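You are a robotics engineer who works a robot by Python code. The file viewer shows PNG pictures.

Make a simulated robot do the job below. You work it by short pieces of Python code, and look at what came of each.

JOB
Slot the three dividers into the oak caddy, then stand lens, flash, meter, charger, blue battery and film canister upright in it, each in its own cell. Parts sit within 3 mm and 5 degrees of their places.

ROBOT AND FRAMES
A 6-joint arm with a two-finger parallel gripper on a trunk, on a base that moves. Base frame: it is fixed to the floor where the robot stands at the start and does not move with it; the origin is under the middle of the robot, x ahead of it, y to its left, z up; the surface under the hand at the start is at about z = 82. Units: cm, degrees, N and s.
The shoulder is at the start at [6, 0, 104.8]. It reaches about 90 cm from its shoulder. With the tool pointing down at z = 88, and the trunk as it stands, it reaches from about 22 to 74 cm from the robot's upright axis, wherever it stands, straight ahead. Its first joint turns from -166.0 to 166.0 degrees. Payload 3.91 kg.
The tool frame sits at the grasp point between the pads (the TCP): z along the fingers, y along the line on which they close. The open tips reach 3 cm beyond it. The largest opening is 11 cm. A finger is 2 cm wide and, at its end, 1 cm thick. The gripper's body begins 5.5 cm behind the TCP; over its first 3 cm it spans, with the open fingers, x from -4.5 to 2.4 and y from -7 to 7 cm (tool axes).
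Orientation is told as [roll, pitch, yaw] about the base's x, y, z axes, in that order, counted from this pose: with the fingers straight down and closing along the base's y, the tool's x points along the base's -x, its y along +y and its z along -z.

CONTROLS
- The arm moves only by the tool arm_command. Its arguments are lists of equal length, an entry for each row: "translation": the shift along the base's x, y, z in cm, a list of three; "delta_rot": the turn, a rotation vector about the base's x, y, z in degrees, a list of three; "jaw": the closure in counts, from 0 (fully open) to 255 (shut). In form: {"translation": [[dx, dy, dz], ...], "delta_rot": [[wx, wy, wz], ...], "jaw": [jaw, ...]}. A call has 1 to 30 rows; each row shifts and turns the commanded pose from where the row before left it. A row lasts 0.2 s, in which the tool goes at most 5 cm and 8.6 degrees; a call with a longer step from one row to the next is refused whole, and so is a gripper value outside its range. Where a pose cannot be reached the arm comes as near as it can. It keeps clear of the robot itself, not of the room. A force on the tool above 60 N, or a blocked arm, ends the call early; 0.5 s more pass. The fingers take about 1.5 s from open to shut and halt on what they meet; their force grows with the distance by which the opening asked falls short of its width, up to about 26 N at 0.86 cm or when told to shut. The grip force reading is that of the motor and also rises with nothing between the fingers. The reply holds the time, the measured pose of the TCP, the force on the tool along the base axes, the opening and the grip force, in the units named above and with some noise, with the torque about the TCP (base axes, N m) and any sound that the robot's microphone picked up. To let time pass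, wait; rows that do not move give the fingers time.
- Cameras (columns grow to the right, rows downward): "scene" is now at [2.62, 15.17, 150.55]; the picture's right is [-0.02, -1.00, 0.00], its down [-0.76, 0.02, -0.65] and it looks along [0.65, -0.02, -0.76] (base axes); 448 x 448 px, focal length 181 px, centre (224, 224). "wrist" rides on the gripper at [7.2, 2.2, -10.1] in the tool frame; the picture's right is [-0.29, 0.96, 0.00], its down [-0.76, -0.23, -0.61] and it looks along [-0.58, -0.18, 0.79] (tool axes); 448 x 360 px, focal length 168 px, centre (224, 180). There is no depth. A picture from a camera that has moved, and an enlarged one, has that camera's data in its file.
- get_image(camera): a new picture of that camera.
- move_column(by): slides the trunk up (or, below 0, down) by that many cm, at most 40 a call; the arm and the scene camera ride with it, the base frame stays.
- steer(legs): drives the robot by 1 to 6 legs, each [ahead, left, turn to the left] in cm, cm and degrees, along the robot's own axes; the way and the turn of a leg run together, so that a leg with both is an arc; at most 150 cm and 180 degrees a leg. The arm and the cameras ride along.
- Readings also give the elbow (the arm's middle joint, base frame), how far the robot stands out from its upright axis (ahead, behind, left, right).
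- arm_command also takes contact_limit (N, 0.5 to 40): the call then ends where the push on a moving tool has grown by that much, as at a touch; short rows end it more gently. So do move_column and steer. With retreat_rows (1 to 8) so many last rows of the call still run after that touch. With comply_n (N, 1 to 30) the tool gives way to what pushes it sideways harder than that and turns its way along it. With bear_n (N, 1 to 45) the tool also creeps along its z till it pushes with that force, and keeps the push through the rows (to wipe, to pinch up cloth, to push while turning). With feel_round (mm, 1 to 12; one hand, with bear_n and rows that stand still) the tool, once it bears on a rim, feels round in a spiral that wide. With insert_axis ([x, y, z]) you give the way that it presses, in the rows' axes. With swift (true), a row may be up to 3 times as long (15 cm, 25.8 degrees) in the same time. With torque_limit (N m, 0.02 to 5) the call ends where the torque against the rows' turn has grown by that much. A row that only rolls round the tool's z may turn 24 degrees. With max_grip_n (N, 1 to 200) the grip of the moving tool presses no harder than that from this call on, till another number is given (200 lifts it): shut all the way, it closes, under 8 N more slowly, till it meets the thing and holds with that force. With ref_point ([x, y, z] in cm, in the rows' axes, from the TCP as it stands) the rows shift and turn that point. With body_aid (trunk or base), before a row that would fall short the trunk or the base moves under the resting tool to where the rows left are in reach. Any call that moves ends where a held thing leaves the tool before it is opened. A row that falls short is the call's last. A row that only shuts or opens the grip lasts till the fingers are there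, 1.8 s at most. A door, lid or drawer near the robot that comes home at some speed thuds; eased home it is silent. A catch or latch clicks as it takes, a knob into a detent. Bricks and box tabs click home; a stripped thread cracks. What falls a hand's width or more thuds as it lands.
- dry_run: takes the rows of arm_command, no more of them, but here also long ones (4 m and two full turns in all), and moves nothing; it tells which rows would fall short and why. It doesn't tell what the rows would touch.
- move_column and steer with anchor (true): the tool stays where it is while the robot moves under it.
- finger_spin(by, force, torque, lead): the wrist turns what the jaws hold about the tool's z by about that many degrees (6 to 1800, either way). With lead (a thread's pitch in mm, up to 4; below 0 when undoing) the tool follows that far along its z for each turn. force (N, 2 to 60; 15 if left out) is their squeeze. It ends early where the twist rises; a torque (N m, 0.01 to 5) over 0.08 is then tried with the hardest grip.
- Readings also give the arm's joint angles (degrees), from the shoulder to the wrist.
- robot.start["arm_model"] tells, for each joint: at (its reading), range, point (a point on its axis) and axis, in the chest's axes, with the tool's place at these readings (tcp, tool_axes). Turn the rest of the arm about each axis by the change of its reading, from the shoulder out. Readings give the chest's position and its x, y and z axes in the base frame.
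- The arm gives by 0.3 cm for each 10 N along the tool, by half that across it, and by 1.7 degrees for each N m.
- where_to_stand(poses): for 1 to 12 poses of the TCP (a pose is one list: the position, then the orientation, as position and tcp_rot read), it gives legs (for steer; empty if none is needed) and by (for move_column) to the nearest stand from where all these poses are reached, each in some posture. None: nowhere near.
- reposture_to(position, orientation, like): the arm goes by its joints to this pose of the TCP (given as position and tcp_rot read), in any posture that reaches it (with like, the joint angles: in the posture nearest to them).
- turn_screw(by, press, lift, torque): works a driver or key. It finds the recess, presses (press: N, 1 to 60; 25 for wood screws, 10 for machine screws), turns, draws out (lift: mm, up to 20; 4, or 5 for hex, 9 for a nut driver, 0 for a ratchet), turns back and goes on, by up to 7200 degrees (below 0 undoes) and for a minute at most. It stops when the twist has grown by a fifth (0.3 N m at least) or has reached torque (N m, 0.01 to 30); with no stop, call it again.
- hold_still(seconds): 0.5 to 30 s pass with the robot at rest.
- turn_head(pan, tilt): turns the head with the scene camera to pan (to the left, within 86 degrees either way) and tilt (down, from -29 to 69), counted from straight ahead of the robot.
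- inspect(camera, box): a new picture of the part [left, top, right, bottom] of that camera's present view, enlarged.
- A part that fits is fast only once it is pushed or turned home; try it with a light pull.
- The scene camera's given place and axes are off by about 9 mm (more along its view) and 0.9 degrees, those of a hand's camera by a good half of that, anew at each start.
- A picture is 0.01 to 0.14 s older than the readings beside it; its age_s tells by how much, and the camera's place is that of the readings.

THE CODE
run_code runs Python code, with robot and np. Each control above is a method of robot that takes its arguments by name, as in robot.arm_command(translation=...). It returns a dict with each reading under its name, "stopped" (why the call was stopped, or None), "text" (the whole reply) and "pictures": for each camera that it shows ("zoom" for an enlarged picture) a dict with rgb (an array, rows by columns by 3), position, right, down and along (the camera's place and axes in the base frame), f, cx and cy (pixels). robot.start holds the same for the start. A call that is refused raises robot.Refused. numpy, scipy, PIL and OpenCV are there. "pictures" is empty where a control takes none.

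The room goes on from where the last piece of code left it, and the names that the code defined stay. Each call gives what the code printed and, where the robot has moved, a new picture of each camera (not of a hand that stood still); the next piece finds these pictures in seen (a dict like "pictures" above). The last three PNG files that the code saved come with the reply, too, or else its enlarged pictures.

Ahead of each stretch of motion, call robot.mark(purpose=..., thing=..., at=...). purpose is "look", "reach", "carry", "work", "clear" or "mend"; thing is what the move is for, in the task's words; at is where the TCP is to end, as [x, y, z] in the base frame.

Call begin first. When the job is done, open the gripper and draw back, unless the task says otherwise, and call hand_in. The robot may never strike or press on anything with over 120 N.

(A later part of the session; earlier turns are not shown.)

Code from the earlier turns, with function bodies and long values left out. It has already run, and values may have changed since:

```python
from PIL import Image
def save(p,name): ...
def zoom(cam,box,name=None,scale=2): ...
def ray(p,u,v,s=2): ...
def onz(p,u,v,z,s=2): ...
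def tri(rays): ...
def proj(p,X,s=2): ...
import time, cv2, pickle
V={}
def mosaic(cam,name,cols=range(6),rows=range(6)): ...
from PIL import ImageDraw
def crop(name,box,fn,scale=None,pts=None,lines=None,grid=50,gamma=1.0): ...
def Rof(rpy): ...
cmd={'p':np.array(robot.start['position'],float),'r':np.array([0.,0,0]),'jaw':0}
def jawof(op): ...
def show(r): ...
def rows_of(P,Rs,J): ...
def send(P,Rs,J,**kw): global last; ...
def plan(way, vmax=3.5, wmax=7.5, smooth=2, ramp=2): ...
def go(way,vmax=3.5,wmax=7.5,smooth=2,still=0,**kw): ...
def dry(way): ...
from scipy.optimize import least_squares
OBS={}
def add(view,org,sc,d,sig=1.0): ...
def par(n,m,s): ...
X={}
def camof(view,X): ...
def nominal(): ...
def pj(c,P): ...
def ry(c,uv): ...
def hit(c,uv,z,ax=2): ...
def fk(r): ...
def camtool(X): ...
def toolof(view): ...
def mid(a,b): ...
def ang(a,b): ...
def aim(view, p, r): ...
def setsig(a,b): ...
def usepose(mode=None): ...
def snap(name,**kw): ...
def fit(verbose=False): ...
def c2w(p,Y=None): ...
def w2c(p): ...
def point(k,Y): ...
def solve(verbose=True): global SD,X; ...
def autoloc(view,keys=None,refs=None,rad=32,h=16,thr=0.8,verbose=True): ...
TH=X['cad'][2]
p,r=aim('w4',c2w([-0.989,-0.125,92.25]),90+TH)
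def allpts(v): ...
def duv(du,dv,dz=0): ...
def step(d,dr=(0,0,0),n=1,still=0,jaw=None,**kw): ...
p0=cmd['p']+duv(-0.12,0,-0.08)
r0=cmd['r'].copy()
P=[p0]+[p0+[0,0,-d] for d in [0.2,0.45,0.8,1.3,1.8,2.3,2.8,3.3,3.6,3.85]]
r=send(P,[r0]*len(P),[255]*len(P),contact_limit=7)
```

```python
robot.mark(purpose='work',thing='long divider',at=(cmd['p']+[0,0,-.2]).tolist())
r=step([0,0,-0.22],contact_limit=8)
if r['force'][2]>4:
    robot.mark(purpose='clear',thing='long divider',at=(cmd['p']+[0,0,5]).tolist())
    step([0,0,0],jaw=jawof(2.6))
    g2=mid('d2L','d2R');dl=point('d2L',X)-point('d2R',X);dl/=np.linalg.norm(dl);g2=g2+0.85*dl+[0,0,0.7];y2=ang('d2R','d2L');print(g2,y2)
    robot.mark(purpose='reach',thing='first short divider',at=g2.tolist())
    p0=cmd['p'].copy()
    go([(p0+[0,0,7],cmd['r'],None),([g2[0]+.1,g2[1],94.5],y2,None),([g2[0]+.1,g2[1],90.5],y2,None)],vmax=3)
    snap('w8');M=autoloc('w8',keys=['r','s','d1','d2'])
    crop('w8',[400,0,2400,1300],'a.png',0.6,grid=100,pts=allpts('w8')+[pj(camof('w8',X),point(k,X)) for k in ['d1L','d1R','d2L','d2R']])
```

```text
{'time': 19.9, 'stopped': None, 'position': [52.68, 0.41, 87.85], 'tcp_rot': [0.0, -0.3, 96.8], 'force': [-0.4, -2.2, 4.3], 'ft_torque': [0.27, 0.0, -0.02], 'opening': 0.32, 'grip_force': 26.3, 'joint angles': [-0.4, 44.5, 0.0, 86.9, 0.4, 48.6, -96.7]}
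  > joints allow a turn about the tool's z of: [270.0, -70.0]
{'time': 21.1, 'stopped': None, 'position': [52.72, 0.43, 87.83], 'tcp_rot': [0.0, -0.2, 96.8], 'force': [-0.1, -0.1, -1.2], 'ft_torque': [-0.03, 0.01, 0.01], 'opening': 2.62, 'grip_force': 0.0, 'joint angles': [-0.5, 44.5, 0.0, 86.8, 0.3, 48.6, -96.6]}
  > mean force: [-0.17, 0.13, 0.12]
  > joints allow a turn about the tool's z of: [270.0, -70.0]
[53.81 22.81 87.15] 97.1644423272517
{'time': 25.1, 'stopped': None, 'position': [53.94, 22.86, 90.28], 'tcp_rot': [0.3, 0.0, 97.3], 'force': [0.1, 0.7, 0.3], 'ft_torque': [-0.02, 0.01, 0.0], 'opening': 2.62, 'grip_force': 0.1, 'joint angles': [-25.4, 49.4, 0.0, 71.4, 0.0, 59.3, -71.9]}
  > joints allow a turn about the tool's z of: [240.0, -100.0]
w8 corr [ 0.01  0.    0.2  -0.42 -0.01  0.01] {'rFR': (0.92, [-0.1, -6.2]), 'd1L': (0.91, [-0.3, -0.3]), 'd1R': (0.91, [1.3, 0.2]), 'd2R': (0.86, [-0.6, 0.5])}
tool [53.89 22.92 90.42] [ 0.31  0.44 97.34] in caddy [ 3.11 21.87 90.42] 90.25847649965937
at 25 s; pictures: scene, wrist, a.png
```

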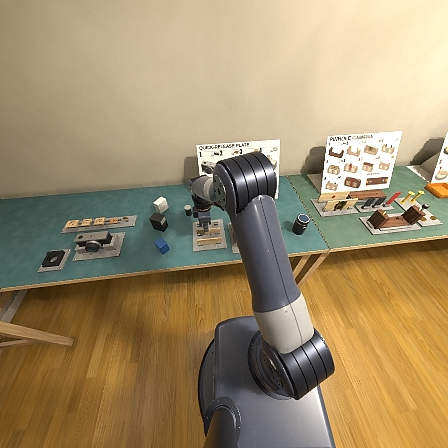

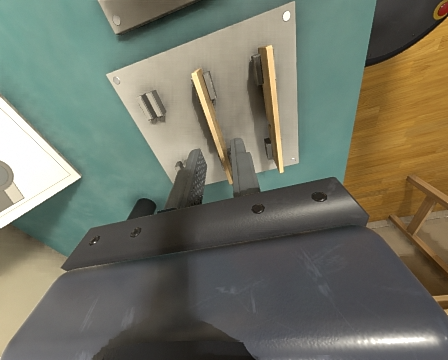

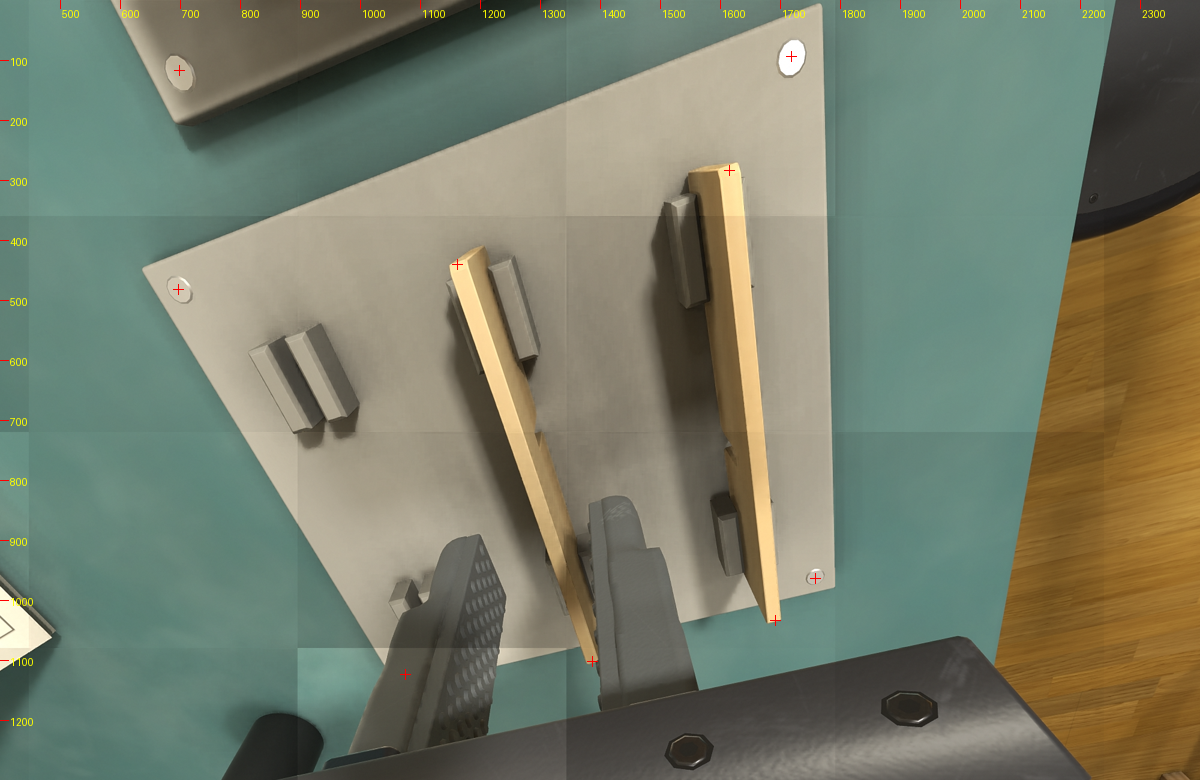

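```python
MONT={}
def montage(view,keys,fn,h=40,sc=3,ncol=4):
    c=camof(view,X);n=len(keys);T=2*h*sc
    im=Image.new('RGB',(T*ncol,T*((n+ncol-1)//ncol)));d=ImageDraw.Draw(im)
    for i,k in enumerate(keys):
        uv=np.round(pj(c,point(k,X))).astype(int);o=np.array([i%ncol*T,i//ncol*T])
        im.paste(Image.fromarray(V[view]['rgb']).crop((*(uv-h),*(uv+h))).resize((T,T),Image.BICUBIC),tuple(o));d.text(tuple(o+3),k,fill=(255,0,0))
        MONT[(view,k)]=(uv-h,o,sc)
    im.save(fn)
def addm(view,d,sig=1.0):
    for k,uv in d.items():
        a,o,sc=MONT[(view,k)];OBS[(view,k)]=(a+(np.array(uv)-o)/sc,sig)
montage('w8',['rFR','rFL','rBR','sBL','d1L','d1R','d2L','d2R'],'a.png')
zoom('scene',[226,205,286,255],'b.png');
```

```text
at 25 s; pictures: a.png, b.png
```

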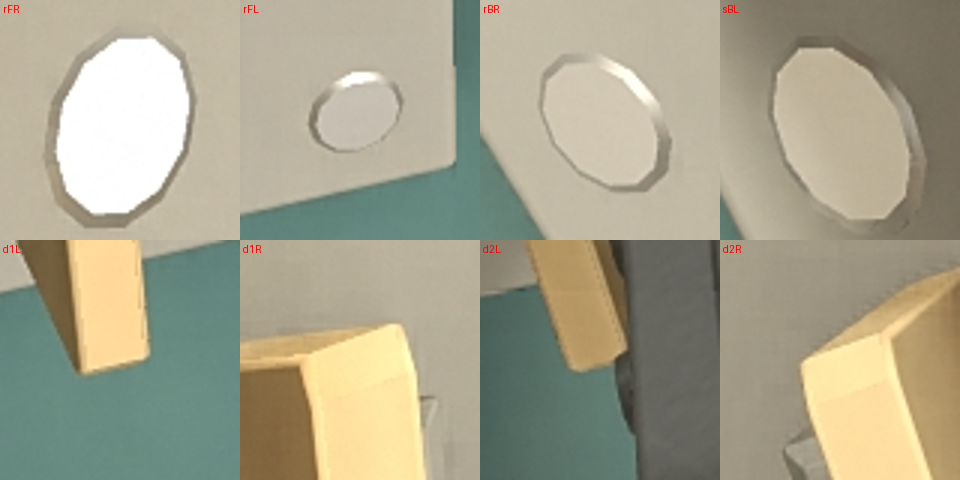

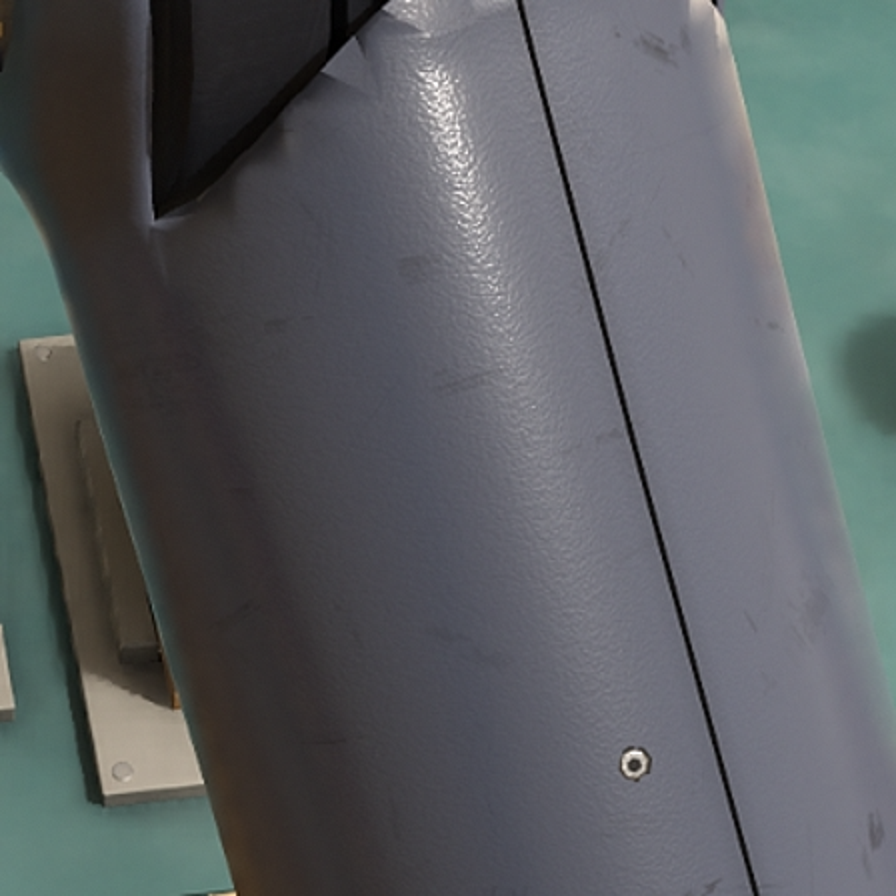

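```python
addm('w8',dict(rFR=(123,126),rFL=(357,117),rBR=(600,124),sBL=(842,134),d1L=(114,366),d2L=(598,364),d1R=(362,382),d2R=(849,392)))
X['v_w8']=np.zeros(6);fit()
print(X['wrist'],X['zs'],X['zd'],X['zc'],X['cad'],X['cdim'],X['cfl'],X['v_w8'],toolof('w8'))
g2=mid('d2L','d2R');dl=point('d2L',X)-point('d2R',X);L2=np.linalg.norm(dl);dl/=L2;g2=g2+0.85*dl+[0,0,0.7];y2=ang('d2R','d2L');print(g2,y2,L2,np.linalg.norm(point('d1L',X)-point('d1R',X)))
# notch places from the close side view
for nm,uvs in [('d1',[(420+464/1.4,540+511/1.4),(420+484/1.4,540+538/1.4)]),('d2',[(500+391/.7,641/.7),(500+399/.7,656/.7)])]:
    a,b=point(nm+'L',X),point(nm+'R',X);e=(a-b)/np.linalg.norm(a-b);n=np.array([e[1],-e[0],0])
    for uv in uvs:
        o,d=ry(camof('w2',X),uv);P=o+d*((a+0.2*n-o)@n)/(d@n);print(nm,(P-(a+b)/2)@e,P[2])
p,r=aim('w8',g2,y2);print(cmd,p,r)
```

```text
cost 38.70292446590392 {('w0', 'd2R'): [2.0, -0.3], ('w0', 'f_mp'): [0.4, -2.2]}
[ 0.46  0.26 -0.22 -0.36  0.22 -0.3  -0.  ] [82.69] [86.41] [87.27] [53.51  0.83  7.1 ] [ 6.28  8.88  5.53  8.15 -0.99  1.19 -4.    0.35] [ 5.23  0.25 83.47] [-0.   -0.07  0.11  0.03 -0.02  0.  ] (array([53.88, 22.88, 90.39]), array([ 0.24, -0.  , 97.34]))
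[53.8  22.89 87.11] 97.12563633518974 10.727061513193046 10.735026982754592
d1 1.255576013341729 84.6019458767748
d1 0.8166099026405237 84.60071608373521
d2 -0.7078002190144533 84.45601356022286
d2 -1.2070124112029628 84.4548704081266
{'p': array([53.91, 22.81, 90.5 ]), 'r': array([ 0.  ,  0.  , 97.16]), 'jaw': 195} [53.82 22.82 87.22] [-0.24  0.   96.95]
at 25 s; pictures: none, as the robot has not moved
```

```python
go([(p,[-0.1,0,97.05],None)],vmax=1.6)
r=step([0,0,0],jaw=255)
snap('w9');M=autoloc('w9',keys=['r','s','d1'],refs=['w8'])
tp,tr=toolof('w9');H2=[Rof(tr).T@(point(k,X)-tp) for k in ['d2R','d2L']];print(H2)
crop('w9',[1000,400,1400,900],'a.png',2,pts=[pj(camof('w9',X),point('d2R',X))])
assert 0.2<r['opening']<0.5 and np.linalg.norm(r['force'])<12
TH=X['cad'][2];u0,v1,v2=X['cdim'][4:7]
xc=(H2[0][0]+H2[1][0])/2
tg=c2w([xc,v2,88]);robot.mark(purpose='carry',thing='first short divider',at=tg.tolist())
def liftgo(way,**kw):
    p0=cmd['p'].copy();r0=cmd['r'].copy()
    P=[p0+[0,0,.5],p0+[0,0,1.5]];Rs=[r0,r0];J=[cmd['jaw']]*2
    sv=dict(cmd);cmd['p']=P[-1]
    a,b,c_=plan(way,**kw);cmd.update(sv)
    return send(np.r_[P,a[1:]],np.r_[Rs,b[1:]],np.r_[J,c_[1:]])
liftgo([(cmd['p']+[0,0,7.5],cmd['r'].copy(),None),(c2w([xc,v2,95]),TH,None),(c2w([xc,v2,92.5]),TH,None)],vmax=3)
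snap('w10');M=autoloc('w10',refs=['w0','w4'])
crop('w10',[400,0,2400,1300],'b.png',0.6,grid=100,pts=allpts('w10'))
crop('w10',[1000,400,1400,900],'c.png',2,pts=allpts('w10'))
```

```text
{'time': 26.5, 'stopped': None, 'position': [53.82, 22.84, 87.25], 'tcp_rot': [0.3, 0.0, 97.3], 'force': [-0.8, 1.0, -0.3], 'ft_torque': [-0.02, 0.01, -0.01], 'opening': 2.62, 'grip_force': 0.1, 'joint angles': [-25.4, 52.4, 0.0, 72.4, 0.0, 55.3, -71.9]}
  > joints allow a turn about the tool's z of: [240.0, -100.0]
{'time': 27.3, 'stopped': None, 'position': [53.68, 22.91, 87.18], 'tcp_rot': [-0.1, 0.3, 97.0], 'force': [1.8, 0.1, 0.3], 'ft_torque': [0.03, -0.02, 0.05], 'opening': 0.31, 'grip_force': 25.8, 'joint angles': [-25.6, 52.3, 0.0, 72.6, -0.2, 55.1, -71.3]}
  > mean force: [0.3, 0.11, 0.15]
  > joints allow a turn about the tool's z of: [240.0, -100.0]
w9 corr [-0.06 -0.01 -0.05  0.06  0.07 -0.02] {'rFL': (0.91, [0.1, 0.3]), 'rBR': (0.93, [-3.4, -0.9]), 'sBL': (0.91, [0.7, 4.2]), 'd1R': (0.93, [-0.1, -0.2])}
tool [53.72 22.92 87.17] [-0.04  0.15 96.96] in caddy [ 2.94 21.9  87.17] 89.86103114028734
[array([ 6.26, -0.09,  0.77]), array([-4.47, -0.06,  0.75])]
{'time': 32.1, 'stopped': None, 'position': [54.75, -3.02, 92.31], 'tcp_rot': [-0.1, 0.2, 7.2], 'force': [-0.1, 0.2, -0.7], 'ft_torque': [0.05, 0.02, -0.03], 'opening': 0.3, 'grip_force': 25.7, 'joint angles': [3.6, 42.3, 0.0, 80.7, -0.1, 57.1, -10.7]}
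  > joints allow a turn about the tool's z of: [180.0, -160.0]
w10 corr [ 0.01  0.09 -0.    0.05  0.05  0.14] {'sFR': (0.92, [-0.1, 1.5]), 'cBL': (0.95, [-0.8, 0.0]), 'iFR': (0.88, [0.8, -0.3]), 'kRF': (0.92, [2.1, -0.1]), 'kF2L': (0.83, [-2.8, 1.5]), 'kB1R': (0.95, [-2.0, 0.2]), 'kB1L': (0.92, [1.5, -0.5]), 'kF1R': (0.94, [0.4, 0.3]), 'kF1L': (0.97, [0.2, -0.0]), 'iFL': (0.93, [-0.1, -0.6]), 'jFL': (0.97, [0.9, -1.1]), 'kLF': (0.97, [-0.5, 0.3]), 'jBL': (0.86, [-0.9, 0.6]), 'kRB': (0.82, [-0.5, -5.0])}
tool [54.65 -2.96 92.41] [-0.05  0.21  7.31] in caddy [ 0.66 -3.9  92.41] 0.21144390130663204
at 32 s; pictures: scene, wrist, a.png, b.png, c.png
```

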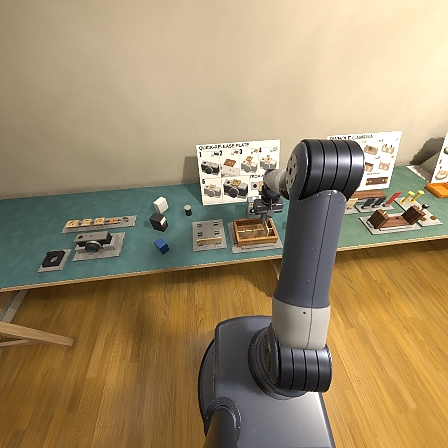

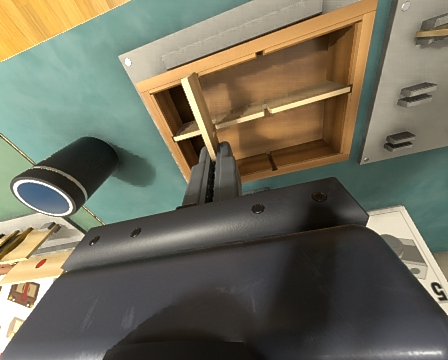

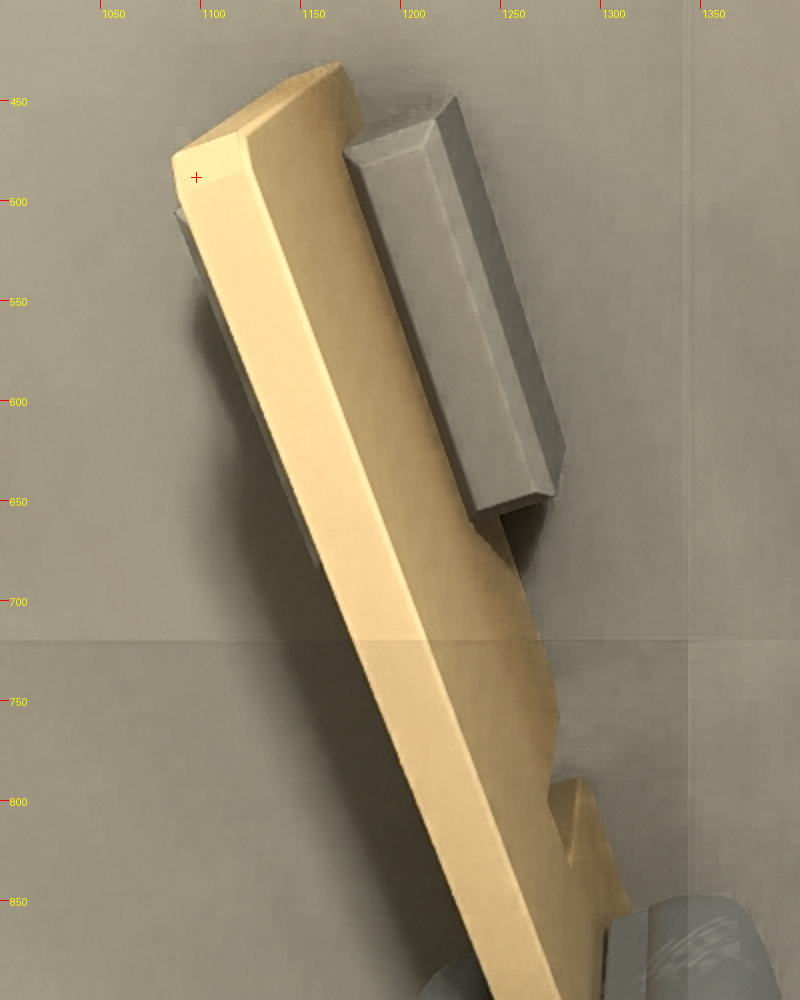

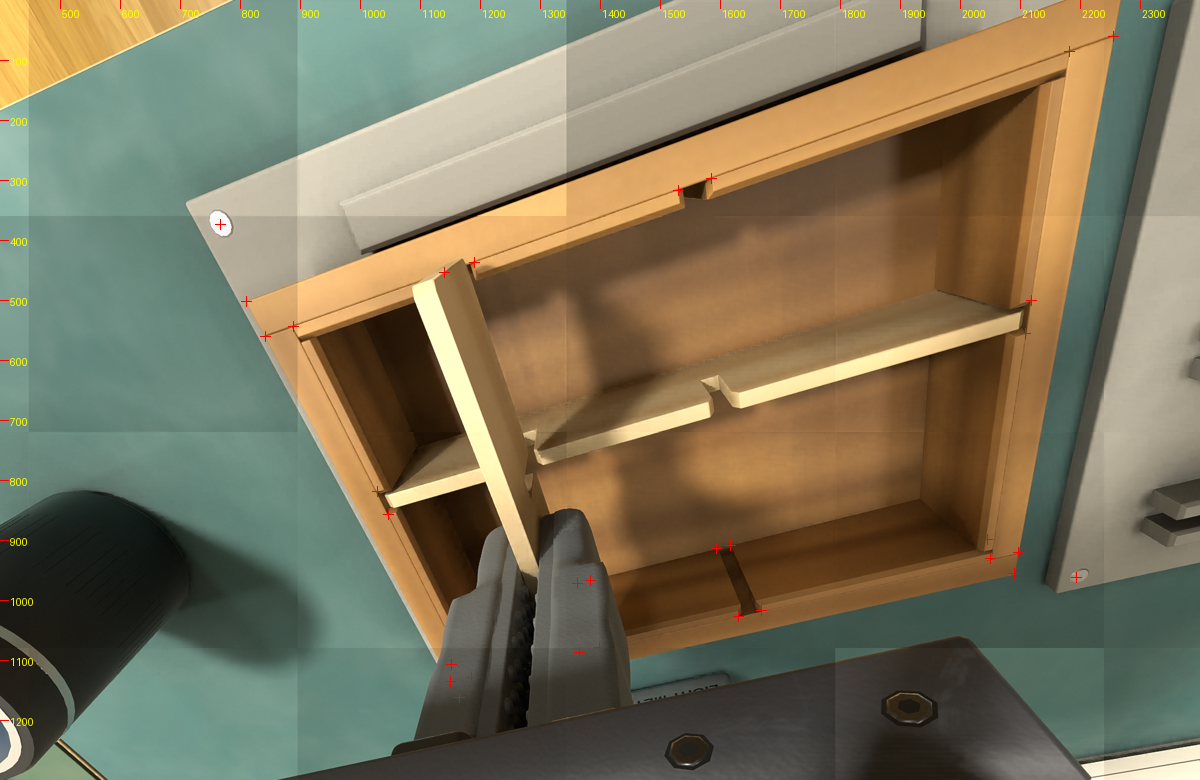

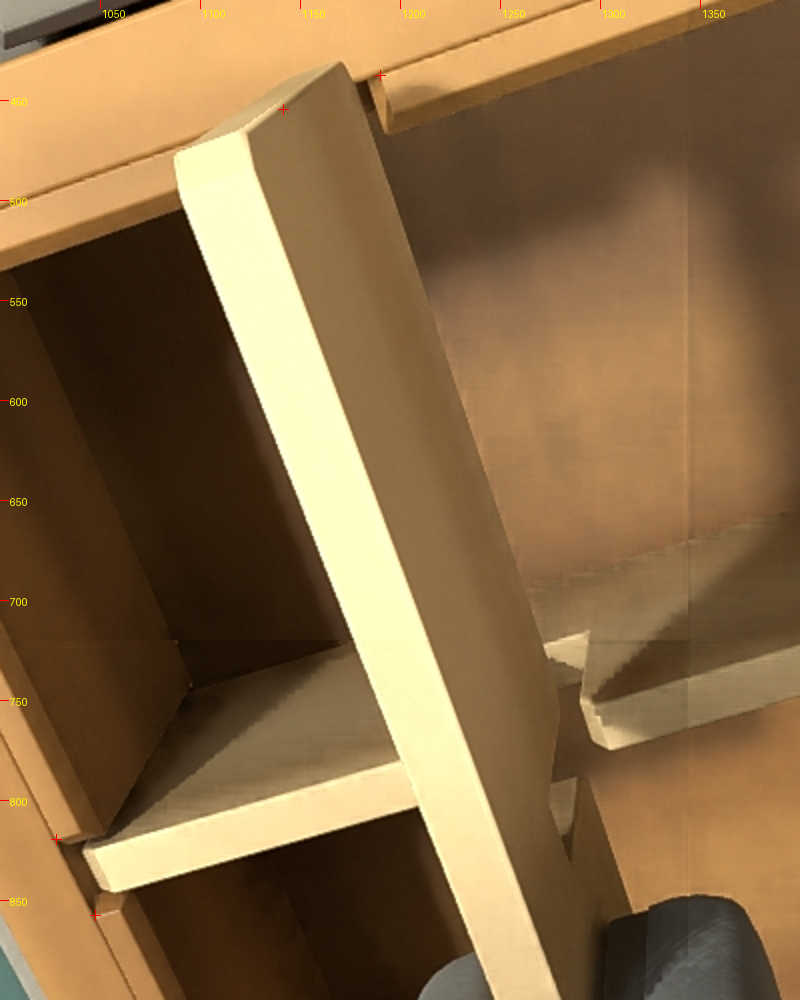

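```python
print(hit(camtool(X),(1000+215/2,400+182/2),0.77),cmd,w2c(cmd['p']))
montage('w10',['sFR','cFR','jFR','iFR','kRF','kRB','kF2L','kF1R','kF1L','iFL','jFL','kLF','kLB','iBL','cBL','kB1L'],'a.png')
```

```text
[ 6.22 -0.01  0.77] {'p': array([54.89, -3.04, 92.5 ]), 'r': array([0. , 0. , 7.1]), 'jaw': 255} [ 0.89 -4.   92.5 ]
at 32 s; pictures: a.png
```

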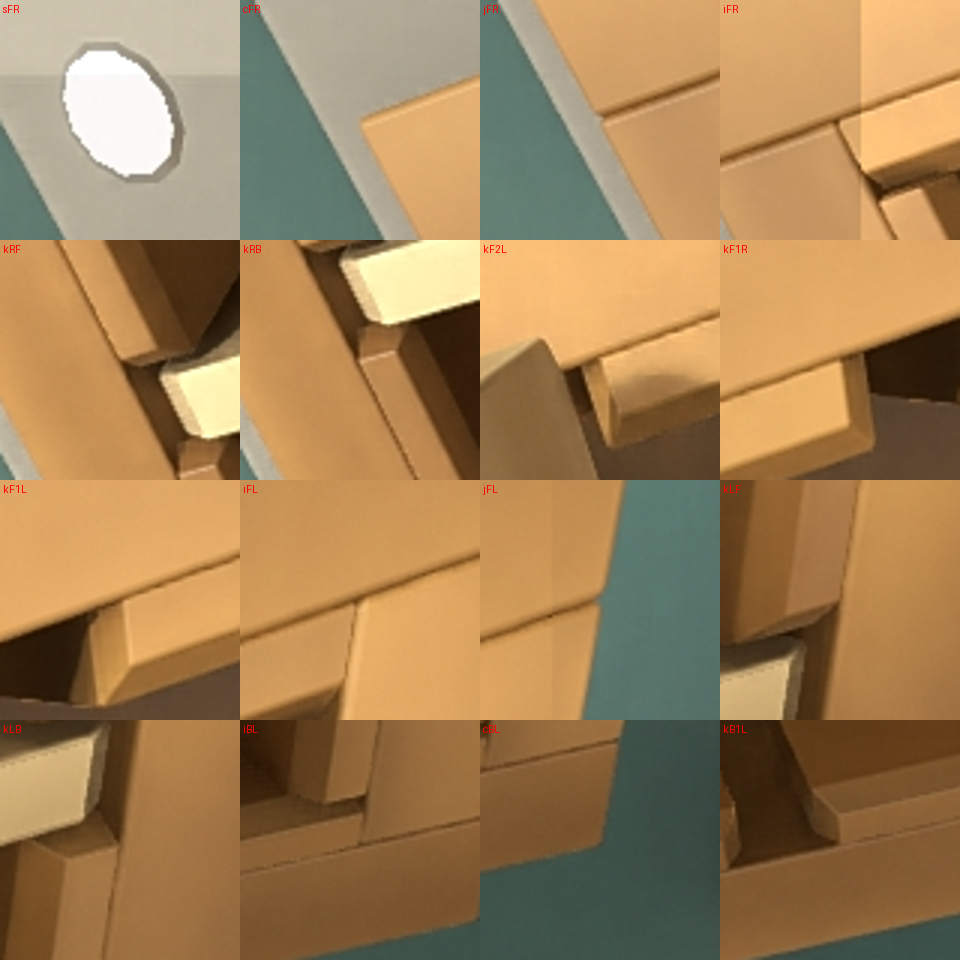

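```python
addm('w10',dict(sFR=(119,113),cFR=(360,120),jFR=(601,117),iFR=(838,121),kRF=(121,358),kRB=(360,361),kF2L=(603,355),kF1R=(838,358),kF1L=(121,598),iFL=(357,601),jFL=(602,599),kLF=(839,604),kLB=(118,846),iBL=(360,844),cBL=(602,845),kB1L=(839,843)))
fit();print(X['wrist'],X['zs'],X['zd'],X['zc'],X['cad'],X['cdim'],X['cfl']);tp,tr=toolof('w10');print(w2c(tp),tr)
step(duv(0.15,-0.08,-0.45),(0,0,-0.1))
snap('w11');M=autoloc('w11',refs=['w10'])
crop('w11',[1000,400,1400,900],'c.png',2,pts=allpts('w11'))
```

```text
cost 44.73624700549389 {('w0', 'd2R'): [2.1, -0.3], ('w0', 'f_mp'): [0.4, -2.2]}
[ 0.48  0.27 -0.23 -0.32  0.2  -0.3  -0.  ] [82.68] [86.4] [87.25] [53.5   0.8   7.04] [ 6.29  8.89  5.54  8.15 -0.99  1.2  -4.    0.35] [ 5.24  0.25 83.45]
[ 0.67 -3.89 92.41] [-0.11  0.23  7.28]
{'time': 32.7, 'stopped': None, 'position': [54.92, -3.17, 92.01], 'tcp_rot': [-0.1, 0.3, 7.2], 'force': [0.2, -0.5, 0.2], 'ft_torque': [0.02, 0.0, -0.02], 'opening': 0.3, 'grip_force': 26.1, 'joint angles': [3.7, 42.9, 0.0, 80.4, -0.1, 56.8, -10.8]}
  > joints allow a turn about the tool's z of: [180.0, -160.0]
w11 corr [-0.04  0.06 -0.01 -0.05  0.05  0.13] {'sFR': (0.96, [0.1, -0.5]), 'cFR': (0.97, [-1.7, 0.5]), 'jFR': (0.93, [-1.4, 0.6]), 'iFR': (0.89, [0.6, -0.1]), 'kRF': (0.98, [0.5, 0.0]), 'kRB': (0.96, [0.2, -0.1]), 'kF2L': (0.94, [0.5, -0.2]), 'kF1R': (0.99, [0.0, -0.1]), 'kF1L': (0.99, [-0.2, -0.0]), 'iFL': (0.96, [0.1, 0.1]), 'jFL': (0.99, [-0.2, 0.3]), 'kLF': (0.99, [-0.2, 0.0]), 'kLB': (0.99, [0.3, -0.2]), 'iBL': (0.97, [0.2, -0.2]), 'cBL': (0.99, [0.1, -0.2]), 'kB1L': (0.98, [0.3, -0.3])}
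tool [54.83 -3.02 91.97] [-0.1   0.33  7.29] in caddy [ 0.85 -3.95 91.97] 0.24506561844547559
at 33 s; pictures: scene, wrist, c.png
```

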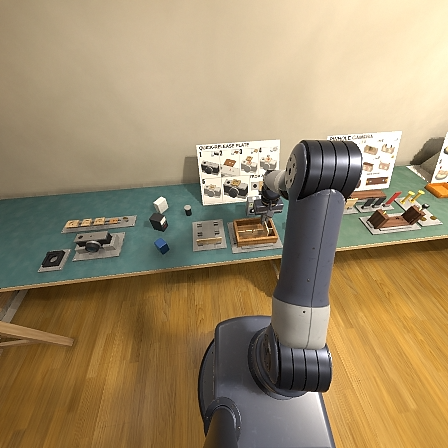

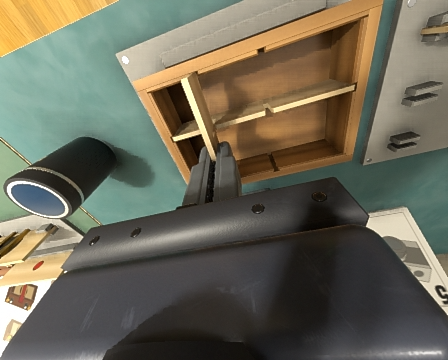

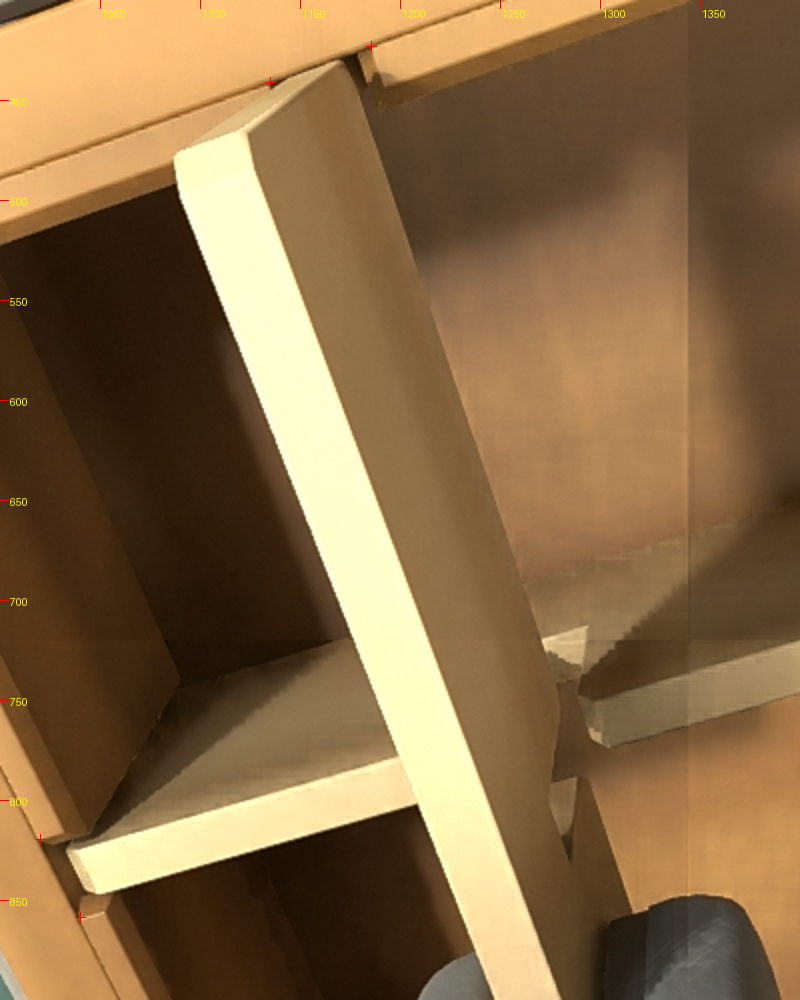

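```python
p0=cmd['p']+duv(0,-0.02,0);r0=cmd['r'].copy()
P=[p0+[0,0,-d] for d in [0.25,0.55,0.95,1.45,1.95,2.45,2.95,3.45,3.8,4.05,4.25]]
r=send(P,[r0]*len(P),[255]*len(P),contact_limit=8)
snap('w12');M=autoloc('w12',refs=['w10'])
crop('w12',[400,0,2400,1300],'a.png',0.6,grid=100,pts=allpts('w12'))
mosaic('scene','s12',cols=range(3,4),rows=range(2,4))
crop('s12',[1380,1290,1680,1470],'b.png',4)
```

```text
{'time': 35.2, 'stopped': None, 'position': [54.8, -3.11, 87.87], 'tcp_rot': [-0.1, 0.2, 7.2], 'force': [-0.5, -0.4, 6.8], 'ft_torque': [0.02, 0.07, 0.0], 'opening': 0.3, 'grip_force': 26.1, 'joint angles': [3.6, 47.1, 0.0, 81.5, -0.2, 51.5, -10.6]}
  > joints allow a turn about the tool's z of: [180.0, -160.0]
w12 corr [ 0.05 -0.03  0.13 -0.02  0.02  0.01] {'iFR': (0.91, [0.1, -0.5]), 'kRF': (0.96, [0.2, 0.0]), 'kRB': (0.93, [0.6, 1.2]), 'kF2L': (0.92, [-1.4, 0.4]), 'kF1R': (0.99, [-0.1, -0.2]), 'kF1L': (0.98, [0.2, -0.4]), 'kLF': (0.97, [-0.4, 0.1]), 'kLB': (0.87, [1.3, 5.2]), 'cBL': (0.94, [-0.6, -0.4])}
tool [54.86 -3.06 88.01] [-0.18  0.18  7.19] in caddy [ 0.87 -4.   88.01] 0.14138894793243217
at 35 s; pictures: scene, wrist, a.png, b.png
```

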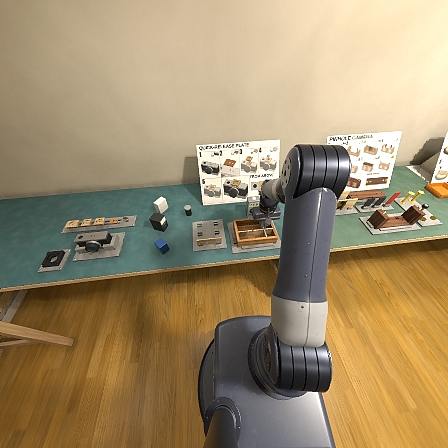

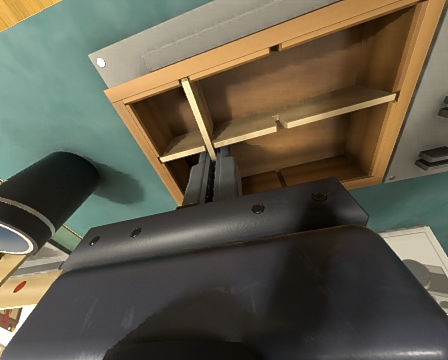

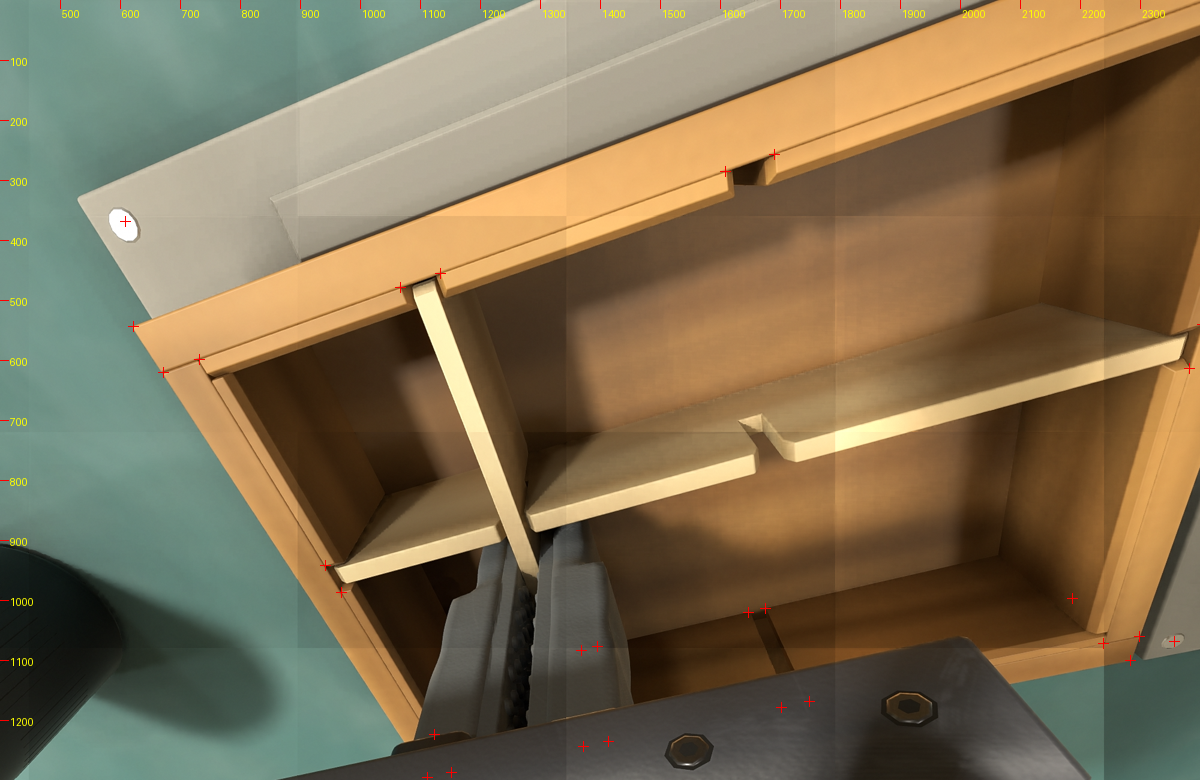

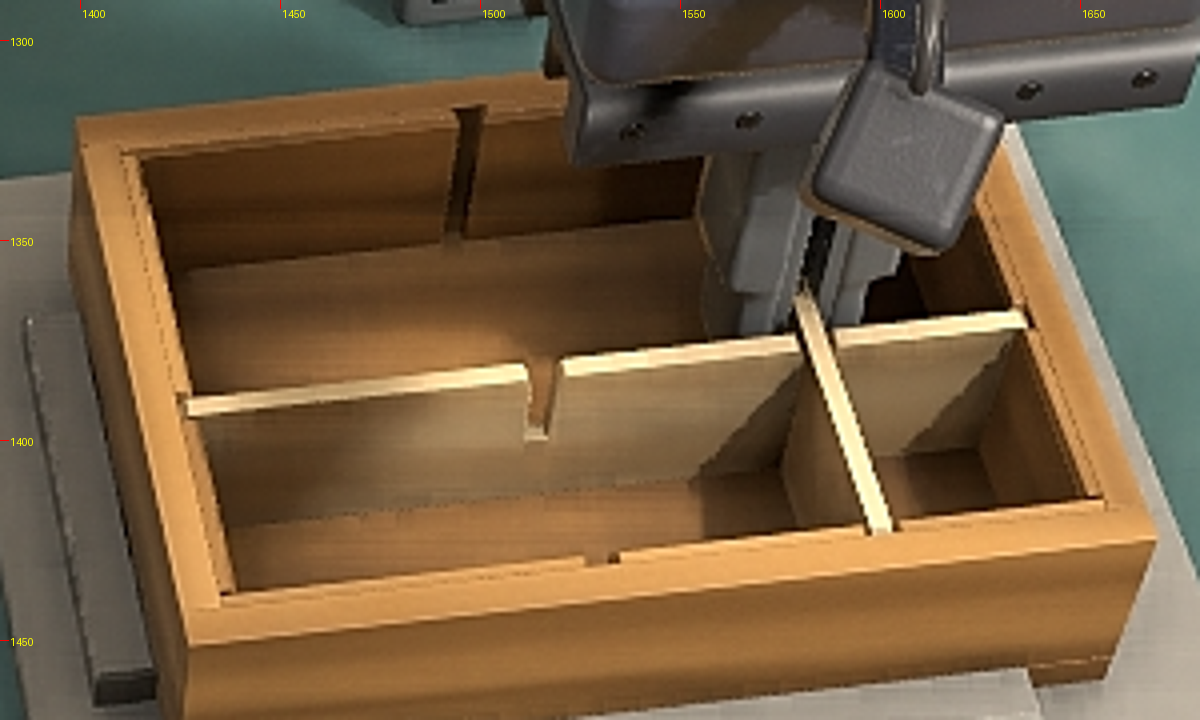

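```python
robot.mark(purpose='clear',thing='first short divider',at=(cmd['p']+[0,0,5]).tolist())
step([0,0,0],jaw=jawof(2.4))
g1=mid('d1L','d1R');dl=point('d1L',X)-point('d1R',X);dl/=np.linalg.norm(dl);g1=g1-0.85*dl+[0,0,0.7];y1=ang('d1L','d1R');print(g1,y1)
robot.mark(purpose='reach',thing='second short divider',at=g1.tolist())
go([(cmd['p']+[0,0,7],cmd['r'].copy(),None),([g1[0]+.05,g1[1],94.5],y1,None),([g1[0]+.05,g1[1],90.5],y1,None)],vmax=3)
snap('w13');M=autoloc('w13',keys=['r','s','d1'],refs=['w1','w2','w3'])
crop('w13',[400,0,2400,1300],'a.png',0.6,grid=100,pts=allpts('w13')+[pj(camof('w13',X),point(k,X)) for k in ['d1L','d1R']])
print(aim('w13',g1,y1),cmd)
```

```text
{'time': 36.4, 'stopped': None, 'position': [54.98, -3.09, 87.97], 'tcp_rot': [-0.1, 0.3, 7.2], 'force': [0.2, -0.1, -1.3], 'ft_torque': [-0.01, -0.01, 0.02], 'opening': 2.42, 'grip_force': 0.1, 'joint angles': [3.6, 47.1, 0.0, 81.4, -0.1, 51.7, -10.7]}
  > mean force: [-0.1, -0.02, 0.15]
  > joints allow a turn about the tool's z of: [180.0, -160.0]
[48.55 20.51 87.1 ] -82.85106750380986
{'time': 40.4, 'stopped': None, 'position': [48.44, 20.51, 90.53], 'tcp_rot': [-0.1, 0.0, -82.5], 'force': [0.1, 0.8, 0.3], 'ft_torque': [0.04, -0.01, 0.04], 'opening': 2.42, 'grip_force': 0.0, 'joint angles': [-25.8, 42.2, 0.0, 85.3, 0.1, 52.6, 108.3]}
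  > joints allow a turn about the tool's z of: [60.0, -280.0]
w13 corr [-0.01  0.   -0.03  0.03 -0.   -0.01] {'rFL': (0.94, [0.1, 0.2]), 'rFR': (0.95, [-0.2, -0.5])}
tool [48.35 20.65 90.44] [ -0.16   0.01 -82.55] in caddy [-2.68 20.34 90.44] -89.58927979616399
(array([48.8 , 20.36, 87.16]), array([  0.16,  -0.01, -83.16])) {'p': array([48.6 , 20.51, 90.5 ]), 'r': array([  0.  ,   0.  , -82.85]), 'jaw': 199}
at 40 s; pictures: scene, wrist, a.png
```

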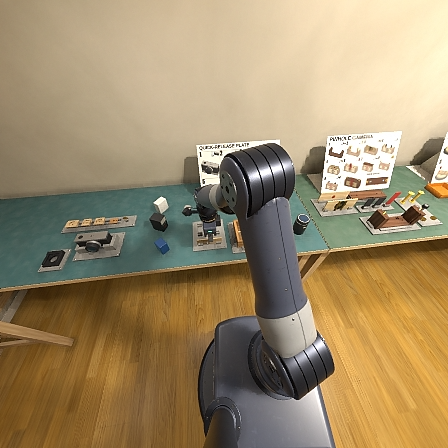

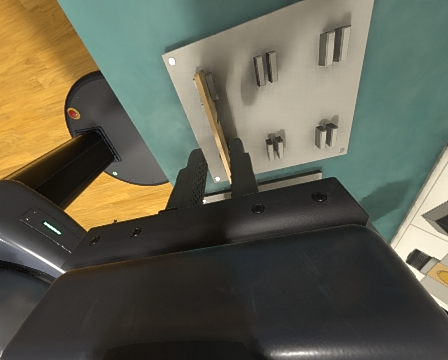

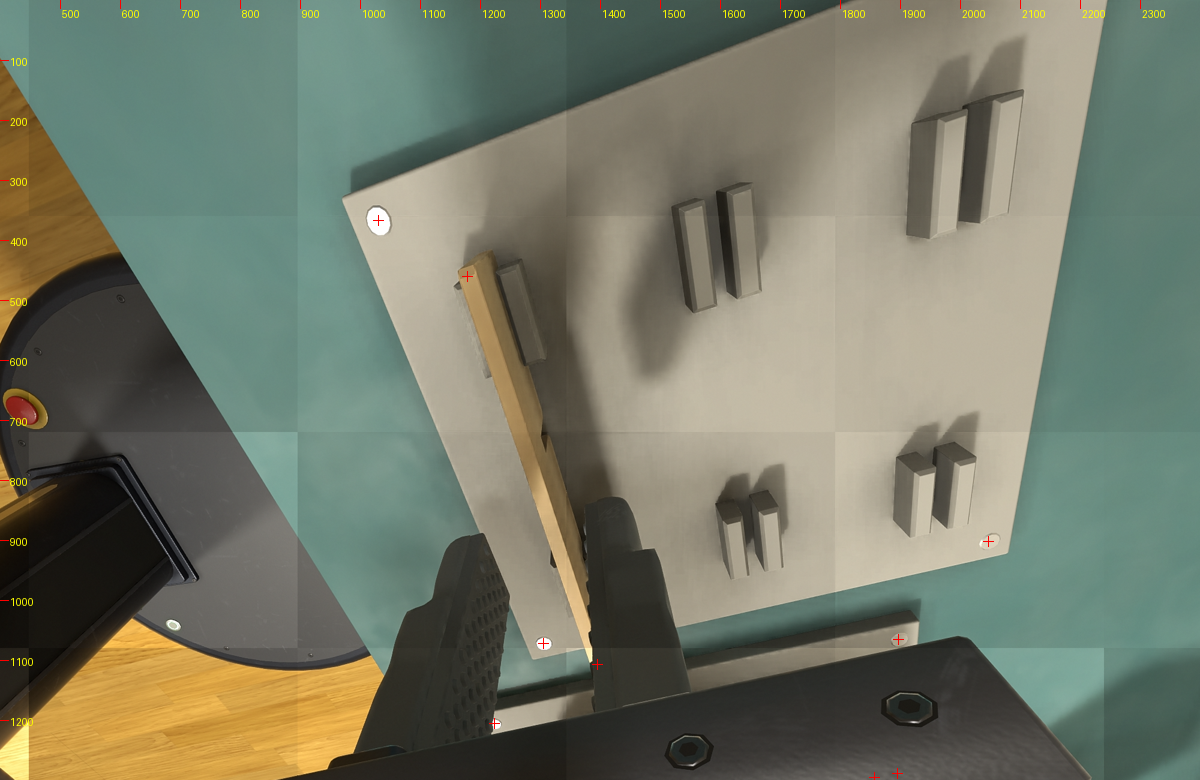

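```python
go([([48.7,20.42,87.16],[0.05,0,-83.0],None)],vmax=1.6)
r=step([0,0,0],jaw=255)
snap('w14');M=autoloc('w14',keys=['r','s'],refs=['w1','w2','w3'])
tp,tr=toolof('w14');H1=[Rof(tr).T@(point(k,X)-tp) for k in ['d1L','d1R']];print(H1)
assert 0.2<r['opening']<0.5 and np.linalg.norm(r['force'])<12
TH=X['cad'][2];u0,v1,v2=X['cdim'][4:7]
xc=(H1[0][0]+H1[1][0])/2
tg=c2w([xc,v1,88]);robot.mark(purpose='carry',thing='second short divider',at=tg.tolist())
liftgo([(cmd['p']+[0,0,7.5],cmd['r'].copy(),None),(c2w([xc+.15,v1-.12,95]),TH,None),(c2w([xc+.15,v1-.12,92.3]),TH,None)],vmax=3)
snap('w15');M=autoloc('w15',refs=['w10'])
crop('w14',[1000,400,1400,900],'a.png',2,pts=[pj(camof('w14',X),point('d1L',X))])
crop('w15',[300,0,2300,1300],'b.png',0.6,grid=100,pts=allpts('w15'))
crop('w15',[1000,400,1400,900],'c.png',2,pts=allpts('w15'))
```

```text
{'time': 41.7, 'stopped': None, 'position': [48.58, 20.49, 87.23], 'tcp_rot': [0.2, -0.2, -82.9], 'force': [0.1, -0.3, -0.7], 'ft_torque': [0.03, -0.01, -0.03], 'opening': 2.42, 'grip_force': 0.0, 'joint angles': [-25.8, 45.7, 0.0, 86.0, -0.2, 48.1, 109.0]}
  > joints allow a turn about the tool's z of: [60.0, -280.0]
{'time': 42.4, 'stopped': None, 'position': [48.47, 20.47, 87.08], 'tcp_rot': [0.2, -0.2, -82.9], 'force': [1.2, 0.6, 0.9], 'ft_torque': [0.03, -0.04, 0.01], 'opening': 0.31, 'grip_force': 25.9, 'joint angles': [-25.8, 45.8, 0.0, 86.0, -0.3, 48.0, 109.0]}
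  > mean force: [0.49, 0.03, 0.17]
  > joints allow a turn about the tool's z of: [60.0, -280.0]
too few dict_keys(['rFL'])
[array([6.19, 0.01, 0.68]), array([-4.55,  0.03,  0.72])]
{'time': 46.4, 'stopped': None, 'position': [54.18, 1.96, 92.24], 'tcp_rot': [0.2, 0.3, 7.1], 'force': [0.0, 1.1, -0.3], 'ft_torque': [-0.03, -0.02, -0.04], 'opening': 0.3, 'grip_force': 26.0, 'joint angles': [-2.3, 41.6, 0.0, 82.1, 0.2, 56.5, -4.9]}
  > joints allow a turn about the tool's z of: [170.0, -160.0]
w15 corr [-0.02 -0.02  0.02  0.01  0.03 -0.04] {'sFR': (0.96, [0.7, -4.5]), 'iFR': (0.85, [-0.4, -0.4]), 'kRF': (0.96, [-0.1, -0.1]), 'kRB': (0.93, [0.1, 1.1]), 'kF1L': (0.96, [-3.2, 0.4]), 'iFL': (0.95, [0.0, -0.5]), 'kLF': (0.93, [0.0, 1.3]), 'kLB': (0.91, [0.9, 1.8]), 'iBL': (0.95, [0.2, -0.9]), 'cBL': (0.99, [-0.4, -0.8])}
tool [54.14  2.04 92.31] [0.21 0.25 7.03] in caddy [ 0.78  1.16 92.31] -0.01049081621844028
at 46 s; pictures: scene, wrist, a.png, b.png, c.png
```

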